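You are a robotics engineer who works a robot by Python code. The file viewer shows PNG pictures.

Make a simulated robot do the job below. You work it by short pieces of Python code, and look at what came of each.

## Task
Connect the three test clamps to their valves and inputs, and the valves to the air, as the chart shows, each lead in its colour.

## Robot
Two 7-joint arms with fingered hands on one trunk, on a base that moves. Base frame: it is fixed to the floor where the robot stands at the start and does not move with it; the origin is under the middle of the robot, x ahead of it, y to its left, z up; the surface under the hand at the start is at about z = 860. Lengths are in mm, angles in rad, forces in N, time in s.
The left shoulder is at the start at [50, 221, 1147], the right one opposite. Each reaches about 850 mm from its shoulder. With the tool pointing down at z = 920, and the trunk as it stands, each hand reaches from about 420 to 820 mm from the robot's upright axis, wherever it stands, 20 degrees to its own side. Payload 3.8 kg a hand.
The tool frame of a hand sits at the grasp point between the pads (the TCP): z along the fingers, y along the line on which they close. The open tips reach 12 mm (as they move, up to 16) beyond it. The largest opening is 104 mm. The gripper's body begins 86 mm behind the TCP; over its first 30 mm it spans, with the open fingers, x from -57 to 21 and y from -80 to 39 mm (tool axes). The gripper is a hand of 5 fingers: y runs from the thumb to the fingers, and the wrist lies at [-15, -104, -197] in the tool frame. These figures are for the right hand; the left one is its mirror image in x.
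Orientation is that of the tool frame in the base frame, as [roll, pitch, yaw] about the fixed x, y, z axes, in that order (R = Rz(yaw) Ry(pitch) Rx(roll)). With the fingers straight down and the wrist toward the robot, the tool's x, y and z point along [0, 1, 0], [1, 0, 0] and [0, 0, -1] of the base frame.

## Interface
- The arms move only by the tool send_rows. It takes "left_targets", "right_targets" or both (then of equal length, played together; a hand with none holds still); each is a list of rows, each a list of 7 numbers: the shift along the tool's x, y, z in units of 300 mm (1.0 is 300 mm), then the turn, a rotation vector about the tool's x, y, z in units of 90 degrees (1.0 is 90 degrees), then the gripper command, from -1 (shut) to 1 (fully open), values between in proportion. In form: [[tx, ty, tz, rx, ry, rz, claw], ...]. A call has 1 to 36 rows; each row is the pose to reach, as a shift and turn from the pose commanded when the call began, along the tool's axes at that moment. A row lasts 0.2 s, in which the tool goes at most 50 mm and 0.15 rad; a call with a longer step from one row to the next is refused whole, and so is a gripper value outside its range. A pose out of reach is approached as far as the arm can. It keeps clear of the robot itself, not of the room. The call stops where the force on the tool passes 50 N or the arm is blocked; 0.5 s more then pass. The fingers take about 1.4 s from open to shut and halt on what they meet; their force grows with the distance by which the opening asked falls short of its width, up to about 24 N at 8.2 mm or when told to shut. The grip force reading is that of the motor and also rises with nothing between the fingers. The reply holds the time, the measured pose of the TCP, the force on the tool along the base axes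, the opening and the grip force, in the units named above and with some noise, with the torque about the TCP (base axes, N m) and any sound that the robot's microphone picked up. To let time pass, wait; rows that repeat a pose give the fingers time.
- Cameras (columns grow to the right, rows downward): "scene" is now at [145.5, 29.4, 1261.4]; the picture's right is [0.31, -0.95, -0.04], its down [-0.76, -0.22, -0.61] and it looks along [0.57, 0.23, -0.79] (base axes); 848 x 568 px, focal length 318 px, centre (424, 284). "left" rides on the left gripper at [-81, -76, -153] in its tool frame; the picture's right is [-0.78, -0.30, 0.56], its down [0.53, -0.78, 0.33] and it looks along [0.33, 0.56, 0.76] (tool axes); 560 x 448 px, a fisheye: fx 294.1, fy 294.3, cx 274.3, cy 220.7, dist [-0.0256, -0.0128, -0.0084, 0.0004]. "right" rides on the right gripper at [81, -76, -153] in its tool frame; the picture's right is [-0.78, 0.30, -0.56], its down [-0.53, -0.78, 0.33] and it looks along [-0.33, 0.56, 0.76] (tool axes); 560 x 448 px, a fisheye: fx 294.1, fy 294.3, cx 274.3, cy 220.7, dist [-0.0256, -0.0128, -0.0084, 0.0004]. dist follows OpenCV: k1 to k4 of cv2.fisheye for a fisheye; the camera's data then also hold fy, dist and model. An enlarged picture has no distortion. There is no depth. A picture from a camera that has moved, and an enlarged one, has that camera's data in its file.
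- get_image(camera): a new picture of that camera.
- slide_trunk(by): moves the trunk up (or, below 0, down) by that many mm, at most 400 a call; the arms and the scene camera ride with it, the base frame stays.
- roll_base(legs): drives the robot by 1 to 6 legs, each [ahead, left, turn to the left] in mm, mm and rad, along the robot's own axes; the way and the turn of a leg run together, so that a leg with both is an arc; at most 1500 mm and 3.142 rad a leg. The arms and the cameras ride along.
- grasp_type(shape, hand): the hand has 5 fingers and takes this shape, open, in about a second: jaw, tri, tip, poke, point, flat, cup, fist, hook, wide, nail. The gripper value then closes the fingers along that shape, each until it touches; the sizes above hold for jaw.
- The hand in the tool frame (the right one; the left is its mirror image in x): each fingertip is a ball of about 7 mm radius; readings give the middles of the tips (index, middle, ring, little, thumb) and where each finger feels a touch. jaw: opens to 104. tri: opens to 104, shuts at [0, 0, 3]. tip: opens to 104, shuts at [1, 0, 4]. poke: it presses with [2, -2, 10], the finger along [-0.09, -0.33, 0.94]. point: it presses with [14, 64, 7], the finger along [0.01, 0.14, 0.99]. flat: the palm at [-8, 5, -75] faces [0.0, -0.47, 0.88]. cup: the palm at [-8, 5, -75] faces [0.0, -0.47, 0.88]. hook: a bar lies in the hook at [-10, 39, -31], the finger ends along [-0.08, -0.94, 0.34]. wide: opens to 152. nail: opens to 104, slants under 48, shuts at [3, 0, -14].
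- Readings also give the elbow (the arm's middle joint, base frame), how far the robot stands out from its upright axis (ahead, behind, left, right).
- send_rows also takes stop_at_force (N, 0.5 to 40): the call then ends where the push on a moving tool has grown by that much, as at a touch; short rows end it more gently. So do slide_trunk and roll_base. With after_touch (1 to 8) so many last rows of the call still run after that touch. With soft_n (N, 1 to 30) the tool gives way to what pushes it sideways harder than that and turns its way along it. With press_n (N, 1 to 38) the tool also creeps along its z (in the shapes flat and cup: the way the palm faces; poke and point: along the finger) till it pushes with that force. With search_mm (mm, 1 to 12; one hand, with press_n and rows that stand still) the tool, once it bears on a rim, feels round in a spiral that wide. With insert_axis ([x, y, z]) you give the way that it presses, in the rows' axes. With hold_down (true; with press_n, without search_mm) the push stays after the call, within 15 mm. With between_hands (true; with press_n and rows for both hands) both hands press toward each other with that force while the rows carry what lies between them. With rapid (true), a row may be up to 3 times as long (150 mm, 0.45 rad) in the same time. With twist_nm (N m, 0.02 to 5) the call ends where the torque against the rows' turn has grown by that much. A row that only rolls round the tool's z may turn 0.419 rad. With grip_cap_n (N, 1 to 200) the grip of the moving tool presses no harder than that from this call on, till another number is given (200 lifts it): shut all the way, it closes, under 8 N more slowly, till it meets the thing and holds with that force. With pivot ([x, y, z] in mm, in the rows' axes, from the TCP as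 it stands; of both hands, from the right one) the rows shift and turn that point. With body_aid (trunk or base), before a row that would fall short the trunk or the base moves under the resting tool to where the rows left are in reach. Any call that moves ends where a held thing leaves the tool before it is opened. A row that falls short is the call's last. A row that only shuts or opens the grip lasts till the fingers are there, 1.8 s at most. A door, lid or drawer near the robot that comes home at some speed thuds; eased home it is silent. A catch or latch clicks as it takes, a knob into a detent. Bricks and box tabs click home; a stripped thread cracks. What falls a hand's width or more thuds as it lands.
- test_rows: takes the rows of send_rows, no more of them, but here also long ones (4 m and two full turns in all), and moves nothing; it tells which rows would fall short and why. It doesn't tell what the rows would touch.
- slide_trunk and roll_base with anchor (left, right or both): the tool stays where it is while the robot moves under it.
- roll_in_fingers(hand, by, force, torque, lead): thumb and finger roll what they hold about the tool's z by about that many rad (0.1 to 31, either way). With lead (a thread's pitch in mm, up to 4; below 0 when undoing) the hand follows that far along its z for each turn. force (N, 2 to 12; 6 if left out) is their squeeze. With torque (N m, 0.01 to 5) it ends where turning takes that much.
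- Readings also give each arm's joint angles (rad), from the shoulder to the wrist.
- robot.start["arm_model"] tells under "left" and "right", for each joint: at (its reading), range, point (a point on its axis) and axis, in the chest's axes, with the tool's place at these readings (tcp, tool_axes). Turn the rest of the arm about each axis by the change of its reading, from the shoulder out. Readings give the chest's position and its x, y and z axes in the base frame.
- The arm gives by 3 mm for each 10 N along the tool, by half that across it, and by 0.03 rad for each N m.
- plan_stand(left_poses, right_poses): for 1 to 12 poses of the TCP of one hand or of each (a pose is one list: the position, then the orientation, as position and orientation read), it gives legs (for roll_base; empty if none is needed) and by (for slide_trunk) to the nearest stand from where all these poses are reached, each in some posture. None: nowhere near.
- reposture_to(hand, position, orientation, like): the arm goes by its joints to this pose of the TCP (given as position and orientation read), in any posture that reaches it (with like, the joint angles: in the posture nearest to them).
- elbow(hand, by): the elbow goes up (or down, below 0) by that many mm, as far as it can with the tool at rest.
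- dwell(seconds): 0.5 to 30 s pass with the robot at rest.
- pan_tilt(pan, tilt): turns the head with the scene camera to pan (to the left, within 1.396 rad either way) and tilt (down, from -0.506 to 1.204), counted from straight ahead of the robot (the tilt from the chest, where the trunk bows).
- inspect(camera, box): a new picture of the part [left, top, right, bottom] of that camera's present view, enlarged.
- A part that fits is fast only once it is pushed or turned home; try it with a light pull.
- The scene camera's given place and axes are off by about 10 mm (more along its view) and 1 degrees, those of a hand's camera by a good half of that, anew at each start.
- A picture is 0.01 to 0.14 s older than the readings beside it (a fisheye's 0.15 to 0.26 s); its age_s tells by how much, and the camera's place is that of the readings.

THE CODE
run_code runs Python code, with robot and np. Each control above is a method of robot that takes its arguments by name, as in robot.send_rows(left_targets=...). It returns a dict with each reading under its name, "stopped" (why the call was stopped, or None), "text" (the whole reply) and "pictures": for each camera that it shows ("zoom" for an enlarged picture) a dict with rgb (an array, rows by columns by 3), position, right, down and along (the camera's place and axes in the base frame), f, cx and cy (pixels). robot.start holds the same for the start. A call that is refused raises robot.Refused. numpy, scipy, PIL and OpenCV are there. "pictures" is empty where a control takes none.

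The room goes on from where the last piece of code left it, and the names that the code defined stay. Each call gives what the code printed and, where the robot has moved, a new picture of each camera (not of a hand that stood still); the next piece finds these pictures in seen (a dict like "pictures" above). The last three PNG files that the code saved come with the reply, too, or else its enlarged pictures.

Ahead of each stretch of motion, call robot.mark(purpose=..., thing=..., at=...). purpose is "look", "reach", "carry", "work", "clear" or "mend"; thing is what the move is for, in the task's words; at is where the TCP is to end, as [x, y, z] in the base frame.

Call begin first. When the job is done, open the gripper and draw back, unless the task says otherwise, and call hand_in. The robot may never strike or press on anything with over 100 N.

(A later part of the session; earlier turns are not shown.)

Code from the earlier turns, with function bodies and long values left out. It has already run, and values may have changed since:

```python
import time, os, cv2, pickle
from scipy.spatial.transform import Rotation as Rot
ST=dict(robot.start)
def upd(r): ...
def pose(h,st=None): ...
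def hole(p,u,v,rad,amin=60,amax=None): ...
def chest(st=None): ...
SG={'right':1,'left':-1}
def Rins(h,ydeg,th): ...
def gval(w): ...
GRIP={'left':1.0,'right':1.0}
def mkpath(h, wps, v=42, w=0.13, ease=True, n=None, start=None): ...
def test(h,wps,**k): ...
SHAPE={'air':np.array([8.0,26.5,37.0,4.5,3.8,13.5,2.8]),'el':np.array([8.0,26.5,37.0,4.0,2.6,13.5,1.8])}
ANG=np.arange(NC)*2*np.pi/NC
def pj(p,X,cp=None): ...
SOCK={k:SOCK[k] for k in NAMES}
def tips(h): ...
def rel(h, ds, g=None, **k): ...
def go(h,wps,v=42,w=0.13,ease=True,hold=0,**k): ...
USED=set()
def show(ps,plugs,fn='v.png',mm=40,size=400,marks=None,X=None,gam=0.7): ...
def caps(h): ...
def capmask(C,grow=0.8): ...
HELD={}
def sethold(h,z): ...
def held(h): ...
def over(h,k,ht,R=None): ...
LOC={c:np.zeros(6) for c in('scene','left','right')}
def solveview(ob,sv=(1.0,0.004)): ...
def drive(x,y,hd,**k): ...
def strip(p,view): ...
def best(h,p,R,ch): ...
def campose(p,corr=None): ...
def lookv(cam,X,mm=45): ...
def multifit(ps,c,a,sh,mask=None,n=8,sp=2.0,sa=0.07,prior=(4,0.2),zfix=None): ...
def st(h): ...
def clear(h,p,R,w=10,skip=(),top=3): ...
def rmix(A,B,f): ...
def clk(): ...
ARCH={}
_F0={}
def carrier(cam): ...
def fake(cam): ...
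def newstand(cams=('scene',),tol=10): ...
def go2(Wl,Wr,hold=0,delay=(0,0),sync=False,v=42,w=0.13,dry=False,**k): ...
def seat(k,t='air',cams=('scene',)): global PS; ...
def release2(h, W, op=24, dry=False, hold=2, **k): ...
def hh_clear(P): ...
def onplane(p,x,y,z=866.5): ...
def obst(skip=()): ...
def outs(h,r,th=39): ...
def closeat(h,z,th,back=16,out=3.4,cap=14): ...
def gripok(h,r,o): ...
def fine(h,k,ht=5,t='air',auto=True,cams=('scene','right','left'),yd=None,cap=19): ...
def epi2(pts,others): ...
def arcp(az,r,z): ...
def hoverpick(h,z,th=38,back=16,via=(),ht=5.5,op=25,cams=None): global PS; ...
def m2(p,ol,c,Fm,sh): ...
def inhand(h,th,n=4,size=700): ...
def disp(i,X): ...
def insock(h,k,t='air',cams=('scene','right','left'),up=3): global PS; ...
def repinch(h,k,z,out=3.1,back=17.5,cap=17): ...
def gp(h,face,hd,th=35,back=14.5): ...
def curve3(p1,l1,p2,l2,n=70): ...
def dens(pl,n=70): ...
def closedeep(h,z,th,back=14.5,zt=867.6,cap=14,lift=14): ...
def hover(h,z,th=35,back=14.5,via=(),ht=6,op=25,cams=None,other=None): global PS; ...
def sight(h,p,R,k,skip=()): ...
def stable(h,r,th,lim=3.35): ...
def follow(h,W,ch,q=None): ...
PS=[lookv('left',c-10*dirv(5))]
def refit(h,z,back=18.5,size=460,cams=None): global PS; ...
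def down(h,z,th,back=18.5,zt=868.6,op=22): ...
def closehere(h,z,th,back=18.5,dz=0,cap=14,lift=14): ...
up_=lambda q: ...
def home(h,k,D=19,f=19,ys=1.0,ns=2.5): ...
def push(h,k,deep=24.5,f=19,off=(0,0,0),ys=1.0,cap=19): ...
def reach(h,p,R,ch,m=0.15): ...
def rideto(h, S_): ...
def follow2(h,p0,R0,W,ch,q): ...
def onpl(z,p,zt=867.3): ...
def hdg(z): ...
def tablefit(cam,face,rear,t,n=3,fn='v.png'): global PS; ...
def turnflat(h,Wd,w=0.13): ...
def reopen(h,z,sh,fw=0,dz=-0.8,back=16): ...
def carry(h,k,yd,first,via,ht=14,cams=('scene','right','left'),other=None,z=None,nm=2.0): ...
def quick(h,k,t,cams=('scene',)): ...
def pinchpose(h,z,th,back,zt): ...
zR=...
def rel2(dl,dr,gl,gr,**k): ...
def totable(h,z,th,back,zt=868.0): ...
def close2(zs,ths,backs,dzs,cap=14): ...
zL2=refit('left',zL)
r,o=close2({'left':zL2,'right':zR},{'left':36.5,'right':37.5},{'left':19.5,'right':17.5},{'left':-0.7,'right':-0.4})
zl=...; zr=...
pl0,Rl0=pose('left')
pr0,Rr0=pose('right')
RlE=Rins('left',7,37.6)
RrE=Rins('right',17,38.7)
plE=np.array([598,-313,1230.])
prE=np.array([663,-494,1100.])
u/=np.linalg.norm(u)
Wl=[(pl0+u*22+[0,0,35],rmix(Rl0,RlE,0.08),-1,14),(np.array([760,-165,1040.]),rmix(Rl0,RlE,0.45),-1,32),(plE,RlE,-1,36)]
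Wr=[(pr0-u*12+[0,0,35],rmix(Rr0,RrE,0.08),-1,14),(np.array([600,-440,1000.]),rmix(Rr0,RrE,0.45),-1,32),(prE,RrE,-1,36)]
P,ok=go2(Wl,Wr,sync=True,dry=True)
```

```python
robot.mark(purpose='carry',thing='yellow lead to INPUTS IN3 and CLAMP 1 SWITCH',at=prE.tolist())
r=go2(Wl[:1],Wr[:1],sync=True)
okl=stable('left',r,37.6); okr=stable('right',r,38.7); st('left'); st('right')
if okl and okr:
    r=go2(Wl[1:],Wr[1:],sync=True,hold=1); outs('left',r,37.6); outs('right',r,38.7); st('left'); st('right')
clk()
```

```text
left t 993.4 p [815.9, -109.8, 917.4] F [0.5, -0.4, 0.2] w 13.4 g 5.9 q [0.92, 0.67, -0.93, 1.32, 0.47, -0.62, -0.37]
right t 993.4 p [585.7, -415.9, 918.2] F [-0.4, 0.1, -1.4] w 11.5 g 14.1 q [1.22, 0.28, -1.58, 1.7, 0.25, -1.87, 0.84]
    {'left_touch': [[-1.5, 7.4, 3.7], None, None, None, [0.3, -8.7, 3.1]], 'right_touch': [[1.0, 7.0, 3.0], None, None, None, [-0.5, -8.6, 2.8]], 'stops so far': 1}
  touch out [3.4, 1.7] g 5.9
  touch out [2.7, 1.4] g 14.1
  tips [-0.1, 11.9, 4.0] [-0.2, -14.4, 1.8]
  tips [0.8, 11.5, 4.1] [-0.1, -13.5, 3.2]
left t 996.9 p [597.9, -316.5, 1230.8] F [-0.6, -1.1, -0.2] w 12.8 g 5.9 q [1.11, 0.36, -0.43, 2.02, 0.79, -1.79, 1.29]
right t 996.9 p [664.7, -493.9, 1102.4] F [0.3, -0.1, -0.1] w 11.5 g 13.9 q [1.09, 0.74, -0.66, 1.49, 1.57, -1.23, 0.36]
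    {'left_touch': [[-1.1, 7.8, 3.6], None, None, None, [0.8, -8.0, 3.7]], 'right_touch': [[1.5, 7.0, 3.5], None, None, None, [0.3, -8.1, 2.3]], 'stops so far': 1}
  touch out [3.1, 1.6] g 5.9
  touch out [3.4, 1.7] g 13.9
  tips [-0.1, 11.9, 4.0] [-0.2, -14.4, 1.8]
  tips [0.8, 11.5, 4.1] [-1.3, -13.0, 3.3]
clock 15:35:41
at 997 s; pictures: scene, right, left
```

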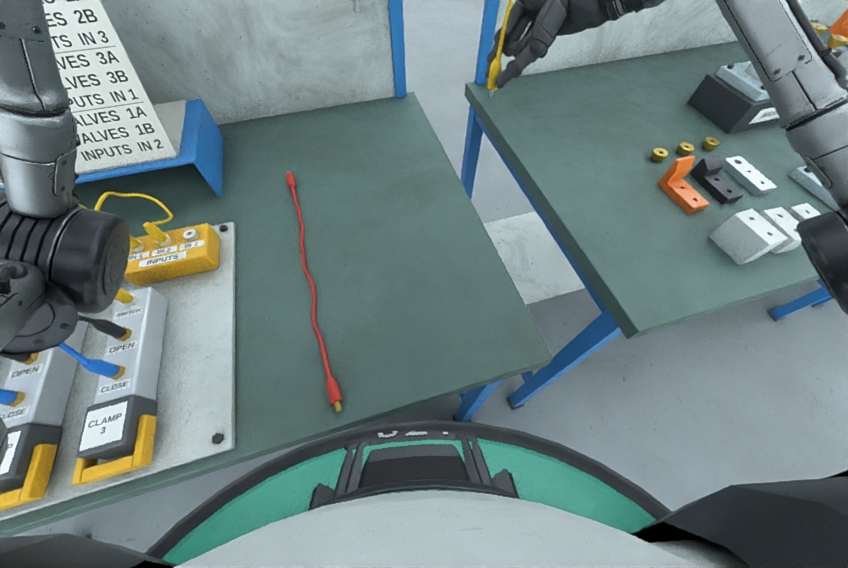

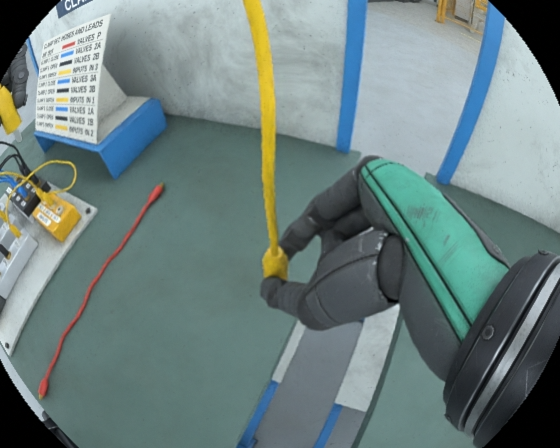

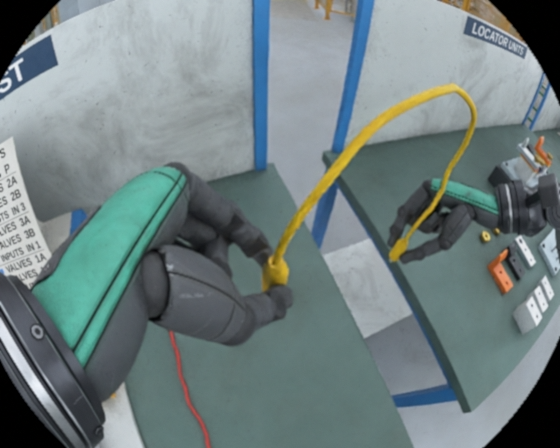

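```python
print({k:ST[k] for k in ST if 'elbow' in k}, ST['robot x, y, heading'])
print(ARCH)
for hh in ('left','right'):
    p,R=pose(hh); print(hh,'wrist',p+R@np.array([SG[hh]*15,-104,-197]), SG[hh])
```

```text
{'left_elbow': [396.3, -27.5, 1105.2], 'right_elbow': [311.6, -747.1, 1121.8]} [100.7, -332.8, -0.053]
{'O3-1B': array([[ 560.15,  278.23,  954.86],
       [ 561.47,  280.65,  968.44],
       [ 554.78,  284.84,  994.04],
       [ 543.16,  296.26, 1013.54],
       [ 524.11,  297.66, 1028.68],
       [ 502.04,  307.36, 1031.87],
       [ 478.47,  299.72, 1033.51],
       [ 464.14,  288.51, 1033.43],
       [ 446.63,  267.07, 1033.69],
       [ 440.32,  249.01, 1027.65],
       [ 435.56,  229.94, 1022.4 ],
       [ 430.26,  208.99, 1015.93],
       [ 427.6 ,  188.85, 1013.01],
       [ 425.22,  168.85, 1010.72],
       [ 423.82,  154.41, 1009.91],
       [ 421.37,  133.76, 1005.37],
       [ 419.73,  115.63, 1001.84],
       [ 416.93,   97.21,  994.6 ],
       [ 415.4 ,   82.94,  984.13],
       [ 412.19,   68.59,  969.05],
       [ 414.19,   59.48,  951.66]]), '3A-C2': array([[ 336.42,  158.83,  949.95],
       [ 325.64,  165.95,  938.19],
       [ 308.28,  172.29,  927.51],
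       [ 292.78,  181.67,  914.61],
       [ 305.92,  191.17,  908.15],
       [ 326.75,  197.35,  913.43],
       [ 345.79,  197.84,  924.75],
       [ 362.61,  194.91,  938.33],
       [ 375.39,  185.82,  954.94],
       [ 383.6 ,  169.8 ,  971.85],
       [ 391.86,  155.73,  988.41],
       [ 400.11,  147.61, 1001.41],
       [ 412.71,  143.4 , 1016.4 ],
       [ 429.09,  144.53, 1028.55],
       [ 446.62,  147.91, 1032.06],
       [ 463.15,  152.45, 1032.9 ],
       [ 477.54,  157.25, 1021.92],
       [ 493.1 ,  162.01, 1009.43],
       [ 508.71,  165.53,  994.64],
       [ 524.5 ,  167.83,  977.49],
       [ 535.43,  166.39,  961.1 ]]), 'O2-3B': array([[ 392.64,  168.19,  955.6 ],
       [ 396.08,  164.99,  982.35],
       [ 399.37,  161.82, 1006.92],
       [ 405.3 ,  158.94, 1028.13],
       [ 411.57,  155.11, 1045.32],
       [ 419.86,  152.03, 1061.91],
       [ 428.85,  148.06, 1074.9 ],
       [ 438.65,  147.96, 1087.7 ],
       [ 449.23,  148.38, 1098.69],
       [ 463.91,  151.07, 1106.86],
       [ 479.12,  153.7 , 1113.75],
       [ 494.02,  157.27, 1113.54],
       [ 509.3 ,  161.14, 1113.29],
       [ 524.32,  165.73, 1106.67],
       [ 540.3 ,  172.77, 1097.91],
       [ 552.2 ,  179.58, 1077.54],
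       [ 564.37,  182.21, 1058.55],
       [ 571.76,  182.5 , 1036.28],
       [ 576.66,  182.07, 1009.35],
       [ 578.42,  179.63,  982.17],
       [ 577.35,  177.38,  953.57]]), 'O1-2B': array([[ 572.41,  227.21,  956.41],
       [ 573.34,  227.15,  973.77],
       [ 570.23,  219.22, 1001.2 ],
       [ 553.55,  203.55, 1026.67],
       [ 534.01,  195.12, 1032.36],
       [ 515.09,  191.67, 1030.56],
       [ 496.48,  188.4 , 1028.81],
       [ 483.12,  186.  , 1028.01],
       [ 463.87,  186.24, 1022.25],
       [ 444.54,  191.16, 1018.93],
       [ 425.06,  197.97, 1017.66],
       [ 405.9 ,  205.04, 1017.4 ],
       [ 388.69,  214.89, 1020.21],
       [ 379.68,  228.19, 1012.62],
       [ 368.74,  235.84, 1018.71],
       [ 362.52,  251.36, 1018.68],
       [ 356.23,  267.11, 1022.92],
       [ 358.88,  287.99, 1011.39],
       [ 362.24,  293.2 ,  986.28],
       [ 368.04,  289.91,  965.19],
       [ 373.09,  285.14,  943.38]]), 'S2-IN1': array([[ 444.25,  179.74,  952.33],
       [ 444.01,  177.21,  971.64],
       [ 440.92,  174.43, 1000.71],
       [ 438.35,  170.63, 1027.41],
       [ 436.29,  165.95, 1051.95],
       [ 436.3 ,  159.84, 1071.52],
       [ 438.98,  151.91, 1086.9 ],
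       [ 444.69,  144.83, 1098.46],
       [ 454.88,  136.87, 1104.82],
       [ 470.33,  129.38, 1106.9 ],
       [ 485.43,  120.78, 1108.11],
       [ 495.5 ,  112.37, 1107.85],
       [ 507.6 ,   99.78, 1107.09],
       [ 518.05,   95.15, 1099.12],
       [ 526.98,   92.  , 1086.8 ],
       [ 534.94,   87.82, 1073.64],
       [ 543.58,   85.89, 1057.93],
       [ 552.34,   86.15, 1036.62],
       [ 557.86,   85.88, 1010.68],
       [ 562.49,   88.92,  984.07],
       [ 570.18,   90.94,  950.85]]), 'C1-2A': array([[ 316.72,  272.63,  949.76],
       [ 315.99,  267.04,  976.9 ],
       [ 317.38,  261.54, 1003.75],
       [ 320.54,  257.47, 1024.24],
       [ 324.42,  250.42, 1044.13],
       [ 333.89,  245.39, 1061.75],
       [ 341.2 ,  238.55, 1072.28],
       [ 350.44,  233.82, 1081.69],
       [ 361.75,  230.15, 1087.59],
       [ 372.88,  224.54, 1093.19],
       [ 387.91,  216.65, 1097.66],
       [ 404.24,  211.93, 1096.89],
       [ 420.4 ,  205.69, 1095.76],
       [ 435.67,  197.56, 1093.68],
       [ 448.53,  195.32, 1086.68],
       [ 463.03,  194.26, 1073.33],
       [ 474.36,  194.09, 1061.44],
       [ 485.17,  195.45, 1045.53],
       [ 495.93,  198.74, 1026.5 ],
       [ 506.57,  202.58, 1005.15],
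       [ 519.52,  216.21,  963.99]]), 'C3-1A': array([[ 356.  ,   46.  ,  955.  ],
       [ 357.82,   48.73,  977.79],
       [ 359.65,   51.47, 1000.58],
       [ 361.47,   54.2 , 1023.37],
       [ 367.62,   63.04, 1043.06],
       [ 375.56,   74.37, 1061.47],
       [ 383.49,   85.69, 1079.88],
       [ 392.32,   98.19, 1096.16],
       [ 405.32,  116.06, 1102.66],
       [ 418.31,  133.92, 1109.15],
       [ 431.35,  151.75, 1114.33],
       [ 444.78,  169.21, 1107.61],
       [ 458.2 ,  186.67, 1100.9 ],
       [ 471.63,  204.12, 1094.18],
       [ 482.8 ,  219.3 , 1083.  ],
       [ 490.23,  230.71, 1064.43],
       [ 497.66,  242.12, 1045.85],
       [ 505.09,  253.53, 1027.28],
       [ 509.17,  260.33, 1006.25],
       [ 511.08,  264.17,  983.62],
       [ 513.  ,  268.  ,  961.  ]])}
left wrist [ 481.38 -222.02 1396.16] -1
right wrist [ 596.93 -630.84 1265.2 ] 1
at 997 s; pictures: none, as the robot has not moved
```

```python
robot.mark(purpose='carry',thing='yellow lead to INPUTS IN3 and CLAMP 1 SWITCH',at=[570,-40,1100])
r=upd(robot.elbow(hand='left',by=85)); print(r['stopped'],ST['left_elbow'],pose('left')[0]); outs('left',r,37.6)
if ST['left_elbow'][2]>1150:
    r=drive(-10,40,5); outs('left',r,37.6); outs('right',r,38.7); st('left'); st('right'); print(pose('left')[0],pose('right')[0],ST['left_elbow'],ST['right_elbow'])
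    r=upd(robot.pan_tilt(pan=0.1,tilt=0.8))
clk()
```

```text
None [381.8, 55.9, 1191.6] [ 598.  -316.3 1230.3]
  touch out [3.1, 0.8] g 6.3
base [-14.1, 45.7, 0.078] took 3.7 None None
  touch out [3.0, 1.8] g 6.4
  touch out [3.9, 1.3] g 14.0
  tips [-0.1, 11.9, 4.0] [-0.4, -13.7, 1.4]
  tips [1.3, 12.1, 3.5] [0.1, -13.1, 2.5]
[ 485.3  126.1 1231.4] [ 572.2  -43.5 1101.6] [220.5, 466.0, 1191.2] [259.1, -338.7, 1122.7]
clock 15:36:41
at 1004 s; pictures: scene, right, left
```

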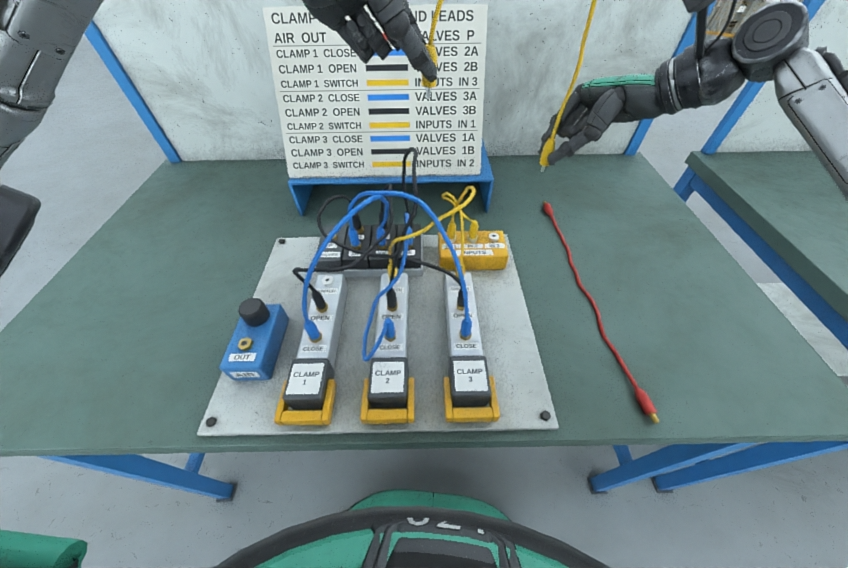

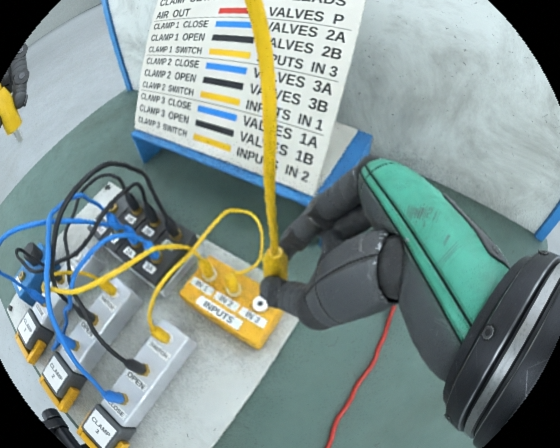

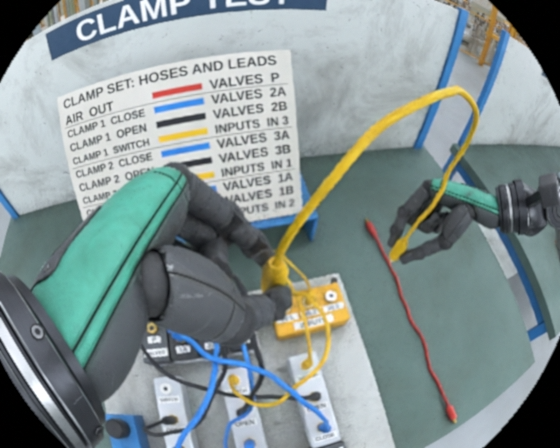

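```python
try: newstand(('scene','right'),tol=14)
except Exception as e: print('err',e)
print({k:SOCK[k].round(1) for k in ('IN3','S1','OUT','P')},USED)
for yd in (10,25,40):
    p,R=over('right','IN3',14,Rins('right',yd,38.7)); print(yd,p,clear('right',p-[0,0,25],R),best('right',p-[0,0,25],R,chest())[0])
clk()
```

```text
stand shift [ 1.48 -0.11  0.09] n 2 res 0.47
{'IN3': array([586.2,  10.1, 916.2]), 'S1': array([423.4, 292.4, 918.1]), 'OUT': array([283. , 367.9, 922.1]), 'P': array([526.9, 321.8, 924.2])} {'1A', 'C3', 'IN2', 'O2', '2B', 'C1', 'O1', '3B', 'S2', 'S3', '3A', 'O3', 'C2', '2A', 'IN1', '1B'}
10 [585.64   5.42 963.5 ] {'nutIN3': ('i', 13), 'IN2': ('i', 29), 'nutIN2': ('i', 36)} 0.9608416308440937
25 [586.87   5.42 963.5 ] {'nutIN3': ('i', 13), 'IN2': ('i', 26), 'nutIN2': ('i', 34)} 1.093560221209288
40 [588.06   5.74 963.5 ] {'nutIN3': ('i', 13), 'IN2': ('i', 23), 'nutIN2': ('i', 31)} 0.9136055515481936
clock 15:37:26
at 1004 s; pictures: 4311_zoom.png, 4312_zoom.png
```

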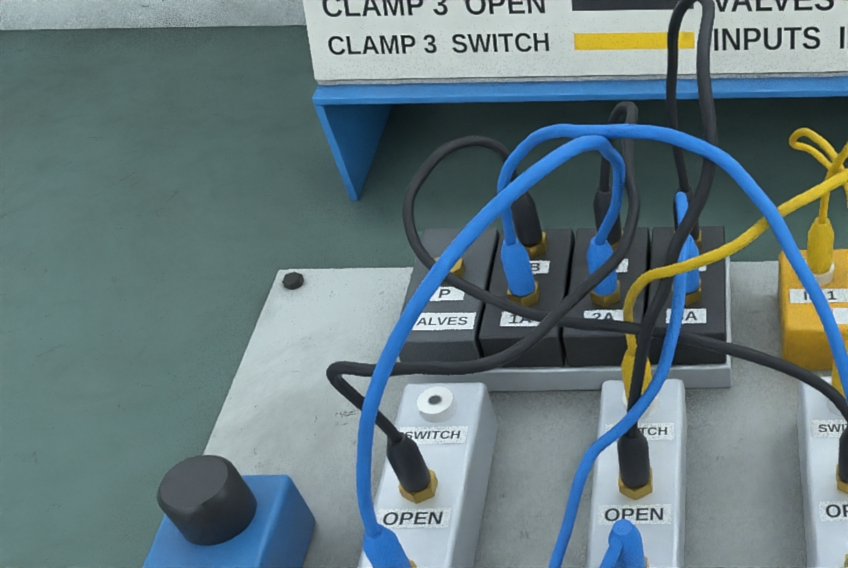

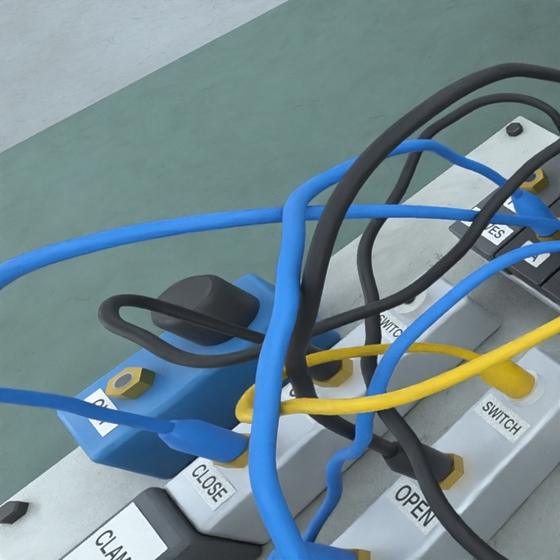

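```python
hp,hR=over('right','IN3',14,Rins('right',22,38.7)); pl,Rl=pose('left')
Wr=[(hp+[-2,-14,75],hR,-1,30),(hp+[0,0,25],hR,-1,18),(hp,hR,-1,8)]
Wl=[(np.array([497,112,1183.]),Rl,-1,12)]
P,ok=go2(Wl,Wr,sync=True,dry=True); print(hh_clear(P))
if ok and hh_clear(P)>25:
    robot.mark(purpose='carry',thing='yellow lead to INPUTS IN3',at=hp.tolist())
    r=go2(Wl,Wr,sync=True,hold=1); outs('left',r,37.6); outs('right',r,38.7); st('left'); st('right')
clk()
```

```text
10 rows every row is in reach
left 
145
left t 1006.3 p [495.8, 110.8, 1181.9] F [-0.4, 0.5, -0.9] w 13.1 g 6.5 q [1.33, 0.72, -0.89, 2.03, 1.0, -1.39, 1.54]
right t 1006.3 p [587.8, 5.2, 962.6] F [-0.3, 0.6, -0.5] w 11.1 g 14.3 q [0.87, 0.63, -0.73, 1.42, 1.43, -0.94, 0.25]
    {'left_touch': [[-0.9, 6.7, 4.0], None, None, None, [0.3, -8.1, 3.2]], 'right_touch': [[1.1, 7.8, 3.9], None, None, None, [-0.8, -7.7, 2.8]], 'stops so far': 1}
  touch out [3.2, 1.7] g 6.5
  touch out [3.3, 1.1] g 14.3
  tips [-0.1, 11.9, 4.0] [-0.4, -13.7, 1.4]
  tips [1.3, 12.1, 3.5] [0.1, -13.1, 2.5]
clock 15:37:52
at 1006 s; pictures: scene, right, left
```

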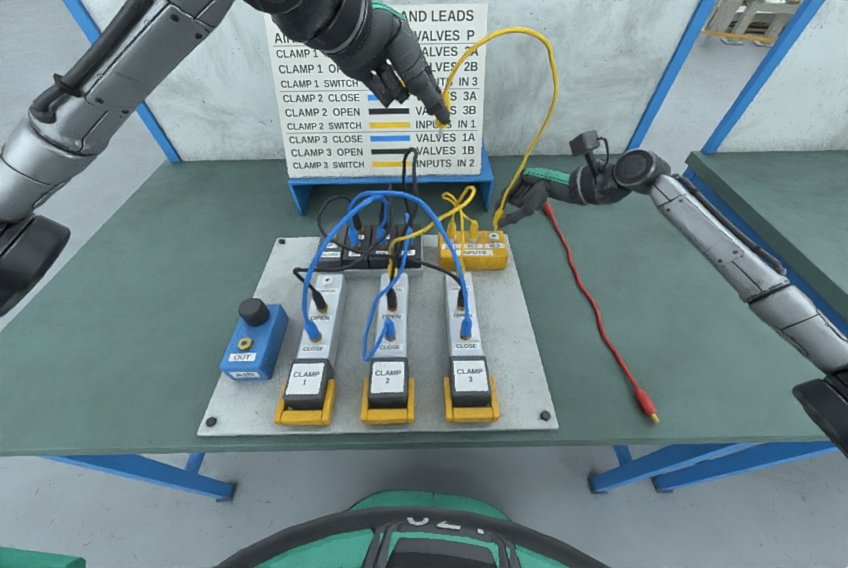

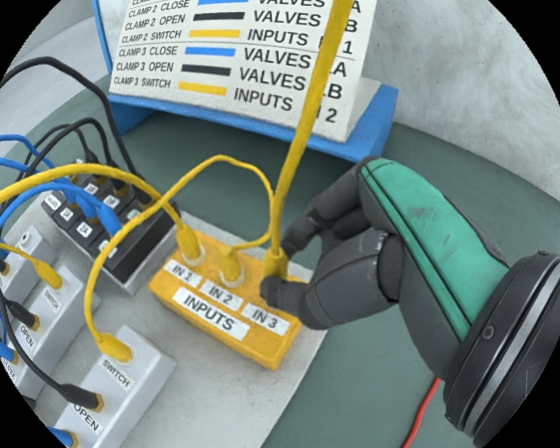

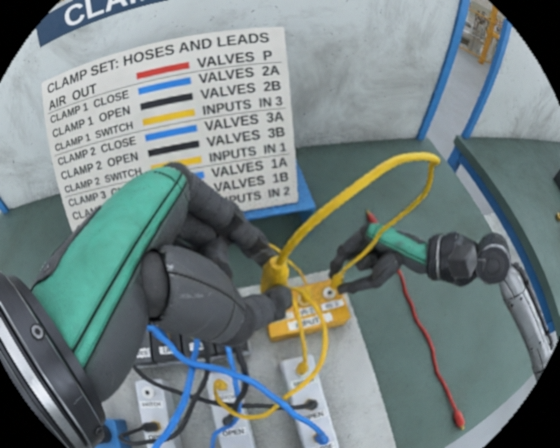

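```python
def rm1(h,k,cams=('scene','right','left'),tol=6,n=4,size=420,mm=32):
    global PS
    c,a,sh=held(h); PS=[]
    for cam in cams:
        LOC[cam]=np.zeros(6); p=lookv(cam,c-2*a if cam!=h else c-8*a,50 if cam!=h else 45)
        if p is None: continue
        if cam!=h:
            p['bytool']=False; o,Rc=campose(p); d=SOCK[k]-o; u=pj(p,SOCK[k]); sc=p['f']/(d@Rc[:,2]); rr=3.4 if k[0] in 'SI' else 4.5
            A=cv2.contourArea(pj(p,SOCK[k]+rr*np.stack([np.cos(ANG),np.sin(ANG),0*ANG],1)).astype(np.float32))
            try: q=hole(p,u[0],u[1],tol*sc,amin=0.5*A,amax=1.6*A)
            except Exception as e: q=None
            if q:
                LOC[cam],e,e0=solveview([(k,strip(p,(cam,0)),q[0],q[1])]); p['vw']=LOC[cam].copy(); print(cam,'hole off',e0.round(2),e.round(2))
            else: print(cam,'no hole')
        PS.append(p)
    z=multifit(PS,c,a,sh,mask=capmask(caps(h)),n=n); sethold(h,z); tip=z[0]+sh[5]*z[1]
    print('tool face',HELD[h][0],'axis',HELD[h][1],'| base axis',z[1],'fit',z[3],'tip - socket',tip-SOCK[k])
    show(PS,[z[:3]],fn='v.png',X=z[0]-2*z[1],size=size,mm=mm,marks={k:SOCK[k]}); return z
z=rm1('right','IN3'); clk()
```

```text
scene no hole
left hole off [3.22] [0.04]
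scores [(47, 0.0), (47, 0.1), (46, 0.0), (42, 0.2)]
tool face [-8.36 -1.33 16.82] axis [-0.61 -0.03  0.79] | base axis [ 0.02  0.02 -1.  ] fit [(0, None), (64, 0.14), (75, 0.07)] tip - socket [-0.09 -1.08 15.01]
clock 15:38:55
at 1006 s; pictures: v.png
```

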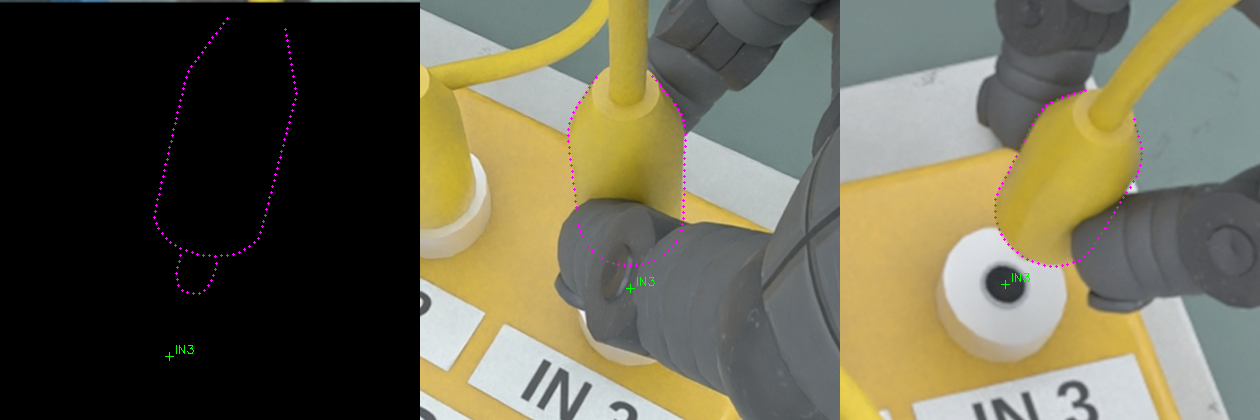

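```python
print(ST['head pan, tilt'],fake('scene')['position'],seen['scene']['position'],fake('scene')['along'],seen['scene']['along'])
```

```text
[0.098, 0.801] [ 100.36   50.89 1327.73] [ 109.4   66.2 1340.1] [ 0.52  0.01 -0.85] [ 0.63  0.12 -0.76]
at 1006 s; pictures: none, as the robot has not moved
```

```python
def refF0(S=None):
    S=S or seen['scene']; F=dict(_F0['scene'][0]); p,R=carrier('scene')
    _F0['scene']=(F,R.T@(np.array(S['position'])-p),[R.T@np.array(S[k]) for k in ('right','down','along')]); F['pt']=tuple(ST['head pan, tilt'])
refF0(); z=rm1('right','IN3',cams=('scene','right','left')); clk()
```

```text
scene hole off [0.99] [0.01]
left hole off [3.36] [0.04]
scores [(147, 0.0), (143, 0.1), (141, 0.2), (141, 0.2)]
tool face [-7.83 -1.   16.89] axis [-0.61 -0.02  0.79] | base axis [ 0.02  0.03 -1.  ] fit [(116, 0.03), (66, 0.08), (76, 0.09)] tip - socket [ 0.09 -0.39 15.32]
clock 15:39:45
at 1006 s; pictures: v.png
```

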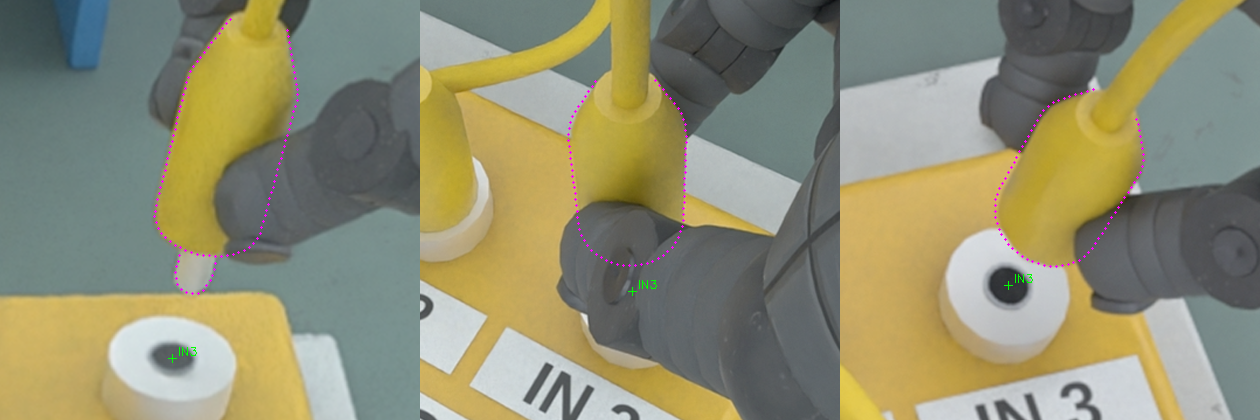

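```python
r=quick('right','IN3','el'); print(USED); outs('left',r,37.6); clk()
```

```text
right t 1007.4 p [587.3, 6.8, 954.5] F [0.3, -0.3, 0.0] w 11.1 g 13.9 q [0.88, 0.61, -0.75, 1.39, 1.41, -0.96, 0.26]
    {'left_touch': [[-1.3, 7.1, 4.6], None, None, None, [-0.2, -7.9, 2.9]], 'right_touch': [[1.0, 7.3, 4.3], None, None, None, [-0.1, -8.3, 3.6]], 'stops so far': 1}
  err [-1.06  0.22  1.13] [0.28 0.09 0.04]
right t 1009.3 p [587.6, 5.7, 943.2] F [0.5, 0.3, 4.3] w 11.2 g 14.4 q [0.87, 0.6, -0.75, 1.37, 1.4, -0.94, 0.24]
    {'left_touch': [[-1.1, 6.8, 3.7], None, None, None, [-0.4, -7.7, 2.4]], 'right_touch': [[0.9, 8.4, 3.8], None, None, None, [-0.2, -7.8, 3.1]], 'stops so far': 1}
  tip-socket by reading [-0.68 -0.92 -4.18]
right t 1011.8 p [589.8, -1.3, 926.2] F [4.6, -5.5, 5.7] w 10.3 g 5.4 q [0.85, 0.6, -0.75, 1.34, 1.41, -0.92, 0.19]
    {'left_touch': [[-0.3, 7.1, 3.9], None, None, None, [0.5, -7.7, 3.1]], 'right_touch': [[2.4, 5.4, 6.9], None, None, None, [0.4, -8.7, 9.4]], 'stops so far': 1}
  tip-socket by reading [  1.61  -7.95 -21.19] HEARD None
  tips [2.5, 6.9, 2.2] [-1.1, -7.0, 1.6]
{'1A', 'C3', 'IN2', 'O2', '2B', 'C1', 'O1', '3B', 'S2', 'S3', '3A', 'O3', 'C2', '2A', 'IN1', '1B'}
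  touch out [2.6, 1.5] g 6.2
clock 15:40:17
at 1012 s; pictures: scene, right, v.png
```

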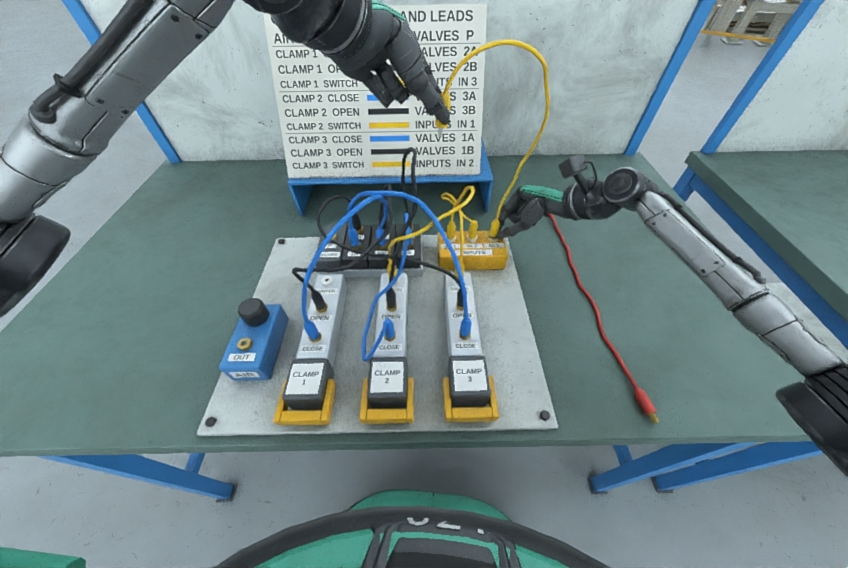

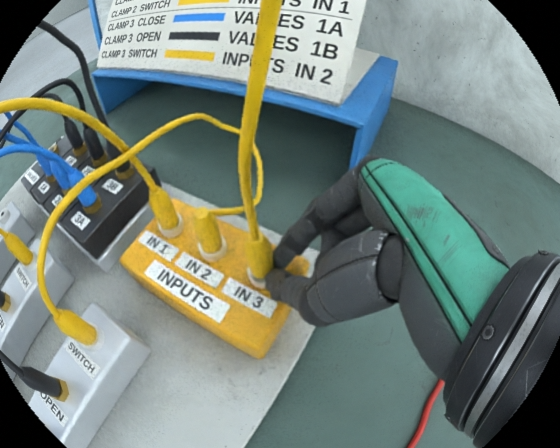

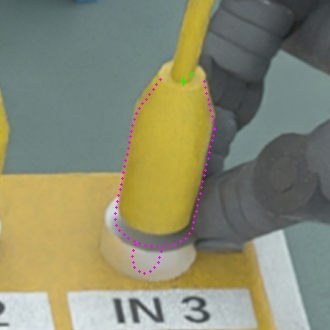

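```python
print(tips('right'),SOCK['IN3'],SHAPE['el'])
```

```text
[[594.99   4.34 926.12]
 [583.31  -3.79 924.1 ]] [586.24  10.09 916.19] [ 8.1  25.7  37.    4.15  2.8  13.    2.1 ]
at 1012 s; pictures: none, as the robot has not moved
```

```python
z=insock('right','IN3','el',cams=('scene','right','left'),up=6); clk()
```

```text
scores [(115, 0.0), (115, 0.0), (83, 7.4), (47, 7.4)]
face-sock [ 3.38 -0.27  1.  ] axis [ 0.04 -0.02 -1.  ] [(114, 0.02), (20, 0.28), (89, 0.05)]
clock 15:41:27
at 1013 s; pictures: v.png
```

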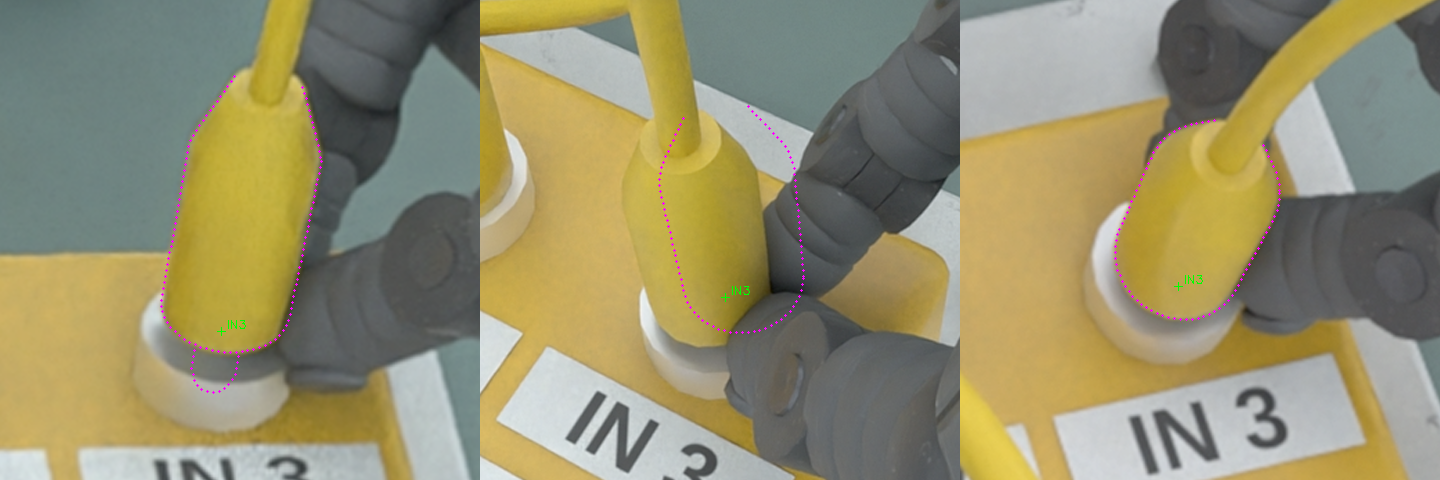

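```python
h='right'; robot.mark(purpose='mend',thing='yellow lead into INPUTS IN3',at=[587.5,6,941])
p,R=pose(h); r=rel(h,[[0.5,-0.5,3],[0.5,-0.5,5],[0,0,8],[-1,3,12],[-2,6,13.5],[-2,6,13.5]],g=[GRIP[h],gval(23),gval(23),gval(23),gval(23),gval(23)],grip_cap_n=200); st(h); print(tips(h))
z=insock('right','IN3','el',cams=('scene','right'),up=3.5); clk()
```

```text
right t 1014.3 p [586.8, 10.8, 935.9] F [-0.4, -0.3, -0.5] w 24.9 g 0.0 q [0.87, 0.6, -0.78, 1.37, 1.41, -0.92, 0.24]
    {'left_touch': [[-0.6, 7.4, 3.7], None, None, None, [0.5, -7.7, 2.7]], 'stops so far': 1}
  tips [-0.3, 19.2, 4.0] [0.8, -20.0, 3.1]
[[603.82  20.08 932.91]
 [567.37   5.61 933.53]]
scores [(96, 0.0), (96, 0.1), (94, 0.0), (35, 2.2)]
face-sock [-0.48  0.66  5.22] axis [ 0.03 -0.02 -1.  ] [(100, 0.14), (86, 0.07)]
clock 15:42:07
at 1014 s; pictures: scene, right, v.png
```

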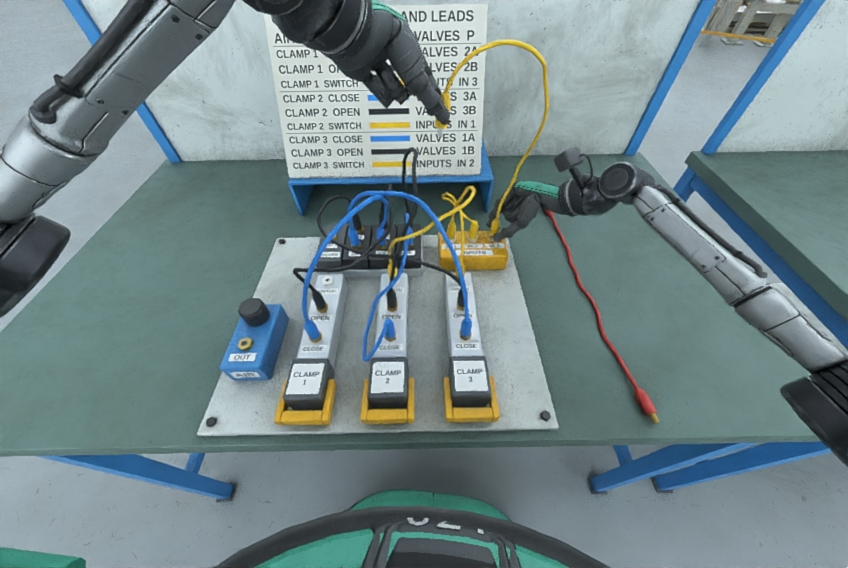

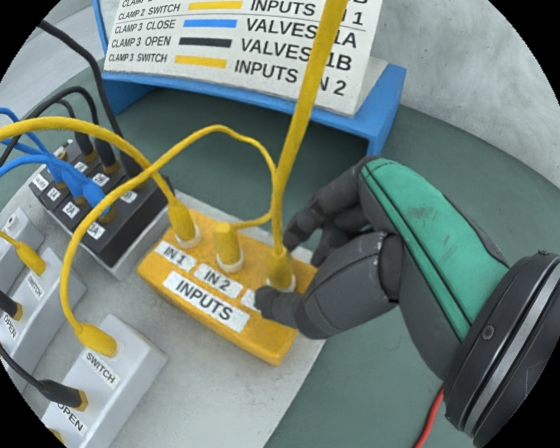

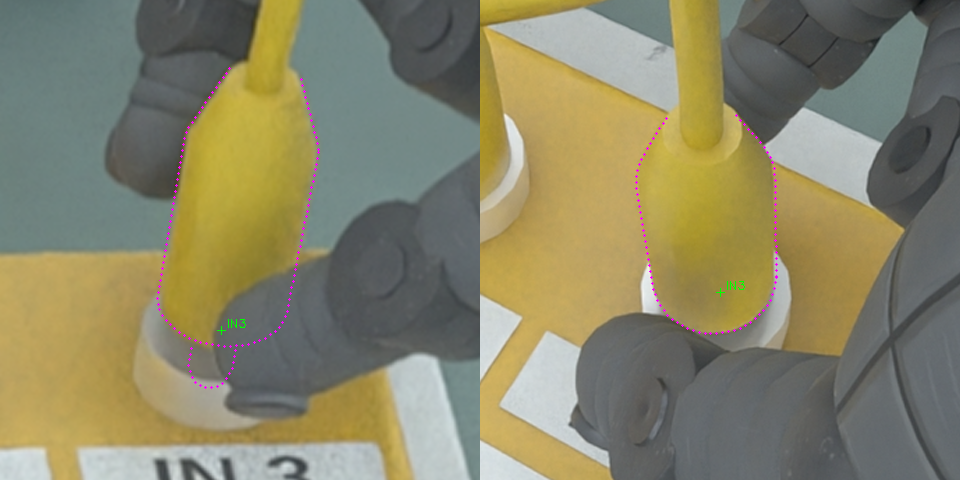

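```python
r=repinch('right','IN3',z,out=2.4,back=19,cap=17)
o=outs('right',r,38.7)
if o and np.mean(o)<3.0:
    r=home('right','IN3',D=13,ns=1.5); seat('IN3','el')
print('IN3' in USED); clk()
```

```text
shift [-0.47 -1.65  7.18]
right t 1016.7 p [587.4, 8.5, 944.7] F [-0.5, -1.0, 0.2] w 12.1 g 17.2 q [0.88, 0.61, -0.78, 1.38, 1.41, -0.93, 0.25]
    {'left_touch': [[-0.9, 7.5, 3.7], None, None, None, [0.0, -7.7, 2.5]], 'right_touch': [[1.5, 7.3, 3.2], None, None, None, [-0.9, -8.5, 2.8]], 'stops so far': 1}
  tips [1.4, 10.3, 3.1] [-0.8, -13.4, 1.9]
  touch out [3.2, 1.1] g 17.2
  touch out [3.2, 1.0] g 17.2
right t 1018.5 p [587.4, 6.9, 937.4] F [1.6, 0.2, 9.9] w 12.7 g 17.3 q [0.87, 0.61, -0.77, 1.36, 1.42, -0.92, 0.22]
    {'left_touch': [[-0.8, 6.4, 4.2], None, None, None, [0.3, -7.4, 3.0]], 'right_touch': [[1.7, 7.1, 2.7], None, None, None, [2.3, -7.8, 2.4]], 'heard': 'snap', 'stops so far': 1}
  tip-socket by reading [  0.19  -0.84 -15.05] HEARD snap
  tips [1.4, 10.3, 3.1] [2.8, -13.2, 3.0]
True
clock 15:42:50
at 1019 s; pictures: scene, right, v.png
```

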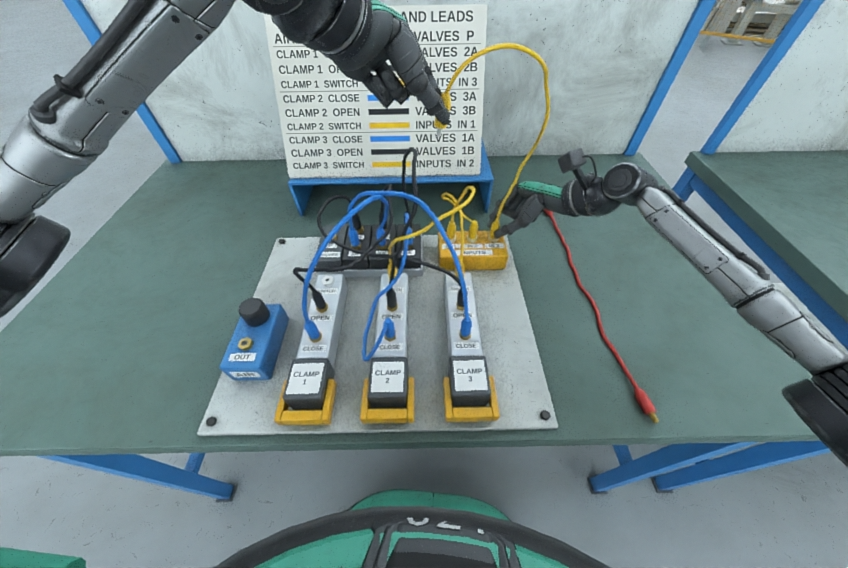

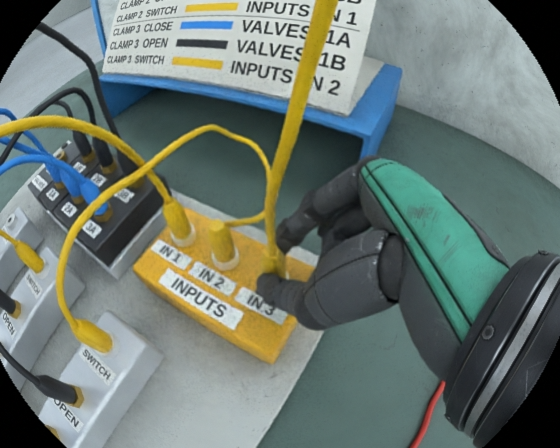

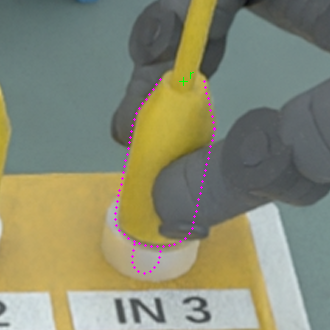

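```python
p,R=pose('right'); kn=-R[:,2]*[1,1,0]; kn/=np.linalg.norm(kn)
W=[(p+kn*22+[0,0,16],R,gval(26),14),(np.array([520,-70,1075.]),R,gval(26),36)]
print(test('right',W)[:60]); r=release2('right',W)
for yd in (-10,0,10,20,30,40):
    p,R=over('left','S1',14,Rins('left',yd,37.6)); print(yd,p,clear('left',p-[0,0,25],R,top=4),round(best('left',p-[0,0,25],R,chest())[0],2))
clk()
```

```text
every row is in reach
right fingertips at the last pose, as 
right t 1022.4 p [518.4, -68.9, 1074.2] F [-0.8, 0.4, -0.2] w 26.3 g 0.0 q [0.88, 0.97, -0.6, 1.79, 1.59, -1.11, 0.44]
    {'left_touch': [[-1.6, 7.1, 4.5], None, None, None, [0.7, -8.2, 2.5]], 'stops so far': 1}
-10 [423.19 295.9  968.69] {'nutS1': ('i', 16), 'O1-2B': ('t', 17), 'O1': ('t', 20), 'O3-1B': ('p', 33)} 0.58
0 [422.58 295.8  968.69] {'O1-2B': ('t', 9), 'O1': ('t', 15), 'nutS1': ('i', 16), 'nutO1': ('t', 33)} 0.46
10 [422.   295.61 968.69] {'O1-2B': ('t', 1), 'O1': ('t', 11), 'nutS1': ('i', 16), 'nutO1': ('t', 31)} 0.36
20 [421.46 295.31 968.69] {'O1-2B': ('t', -7), 'O1': ('t', 4), 'nutS1': ('i', 16), 'nutO1': ('t', 29)} 0.26
30 [420.98 294.93 968.69] {'O1-2B': ('t', -12), 'O1': ('t', 0), 'nutS1': ('i', 16), 'nutO1': ('t', 29)} 0.19
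40 [420.57 294.47 968.69] {'O1-2B': ('t', -18), 'O1': ('t', -2), 'nutS1': ('i', 16), 'KNOB': ('k', 27)} 0.14
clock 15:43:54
at 1022 s; pictures: scene, right
```

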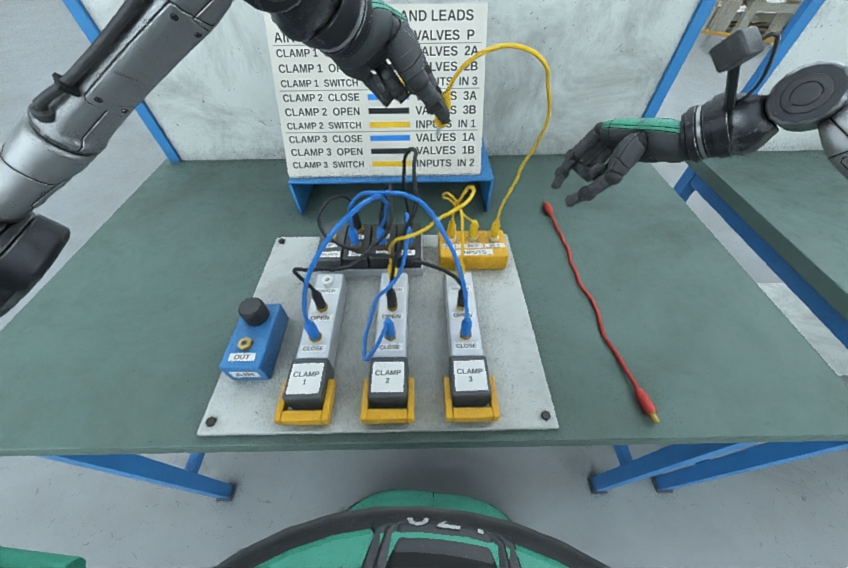

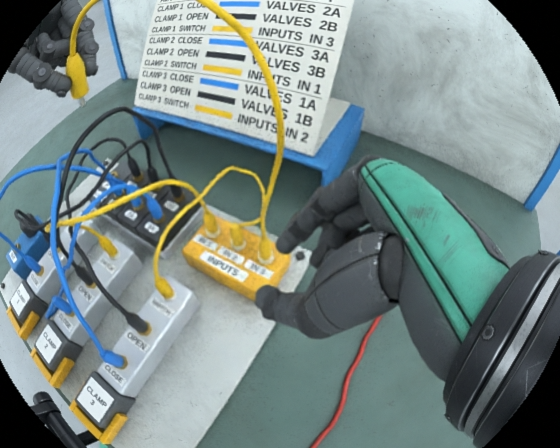

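```python
h='left'; p0,R0=pose(h); hp,hR=over(h,'S1',14,Rins(h,-3,37.6))
W=[(np.array([464,200,1172.]),rmix(R0,hR,0.4),-1,26),(np.array([434,268,1130.]),rmix(R0,hR,0.8),-1,22),(np.array([424,297,1075.]),hR,-1,16)]
print(test(h,W+[(hp,hR,-1,10)])[:60])
for q in mkpath(h,W+[(hp,hR,-1,20)])[2::2]: print(q[0].round(),clear(h,q[0],q[1],top=2))
robot.mark(purpose='carry',thing='yellow lead to CLAMP 1 SWITCH',at=hp.tolist())
r=go(h,W,hold=1); st(h); outs(h,r,37.6); clk()
```

```text
every row is in reach
left fingertips at the last pose, as n
[ 475.  170. 1176.] {'O2-3B': ('i', 49), 'C3-1A': ('t', 55)}
[ 459.  212. 1165.] {'C3-1A': ('t', 53), 'C1-2A': ('t', 58)}
[ 444.  246. 1144.] {'C1-2A': ('t', 47), 'C3-1A': ('i', 51)}
[ 432.  273. 1121.] {'C1-2A': ('t', 53), 'C3-1A': ('i', 61)}
[ 428.  287. 1094.] {'O3-1B': ('i', 48), 'C1-2A': ('t', 62)}
[ 424.  297. 1064.] {'O3-1B': ('i', 26), 'O1-2B': ('t', 59)}
[ 423.  296. 1026.] {'O3-1B': ('i', 7), 'O1-2B': ('t', 33)}
[423. 296. 988.] {'O3-1B': ('i', 11), 'O1-2B': ('t', 18)}
[423. 296. 969.] {'O1-2B': ('t', 13), 'O3-1B': ('i', 22)}
left t 1025.5 p [426.0, 296.8, 1073.8] F [0.6, -0.8, -0.5] w 12.2 g 6.6 q [0.76, 1.52, -0.68, 2.11, 1.81, -0.72, 0.55]
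    {'left_touch': [[-1.1, 7.6, 3.8], None, None, None, [0.1, -7.6, 2.9]], 'stops so far': 1}
  err [ 2.  -0.2 -1.2] [-0.01  0.04  0.13]
  tips [-0.1, 11.9, 4.0] [0.3, -13.7, 3.3]
  touch out [3.2, 1.7] g 6.6
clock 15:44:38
at 1026 s; pictures: scene, left
```

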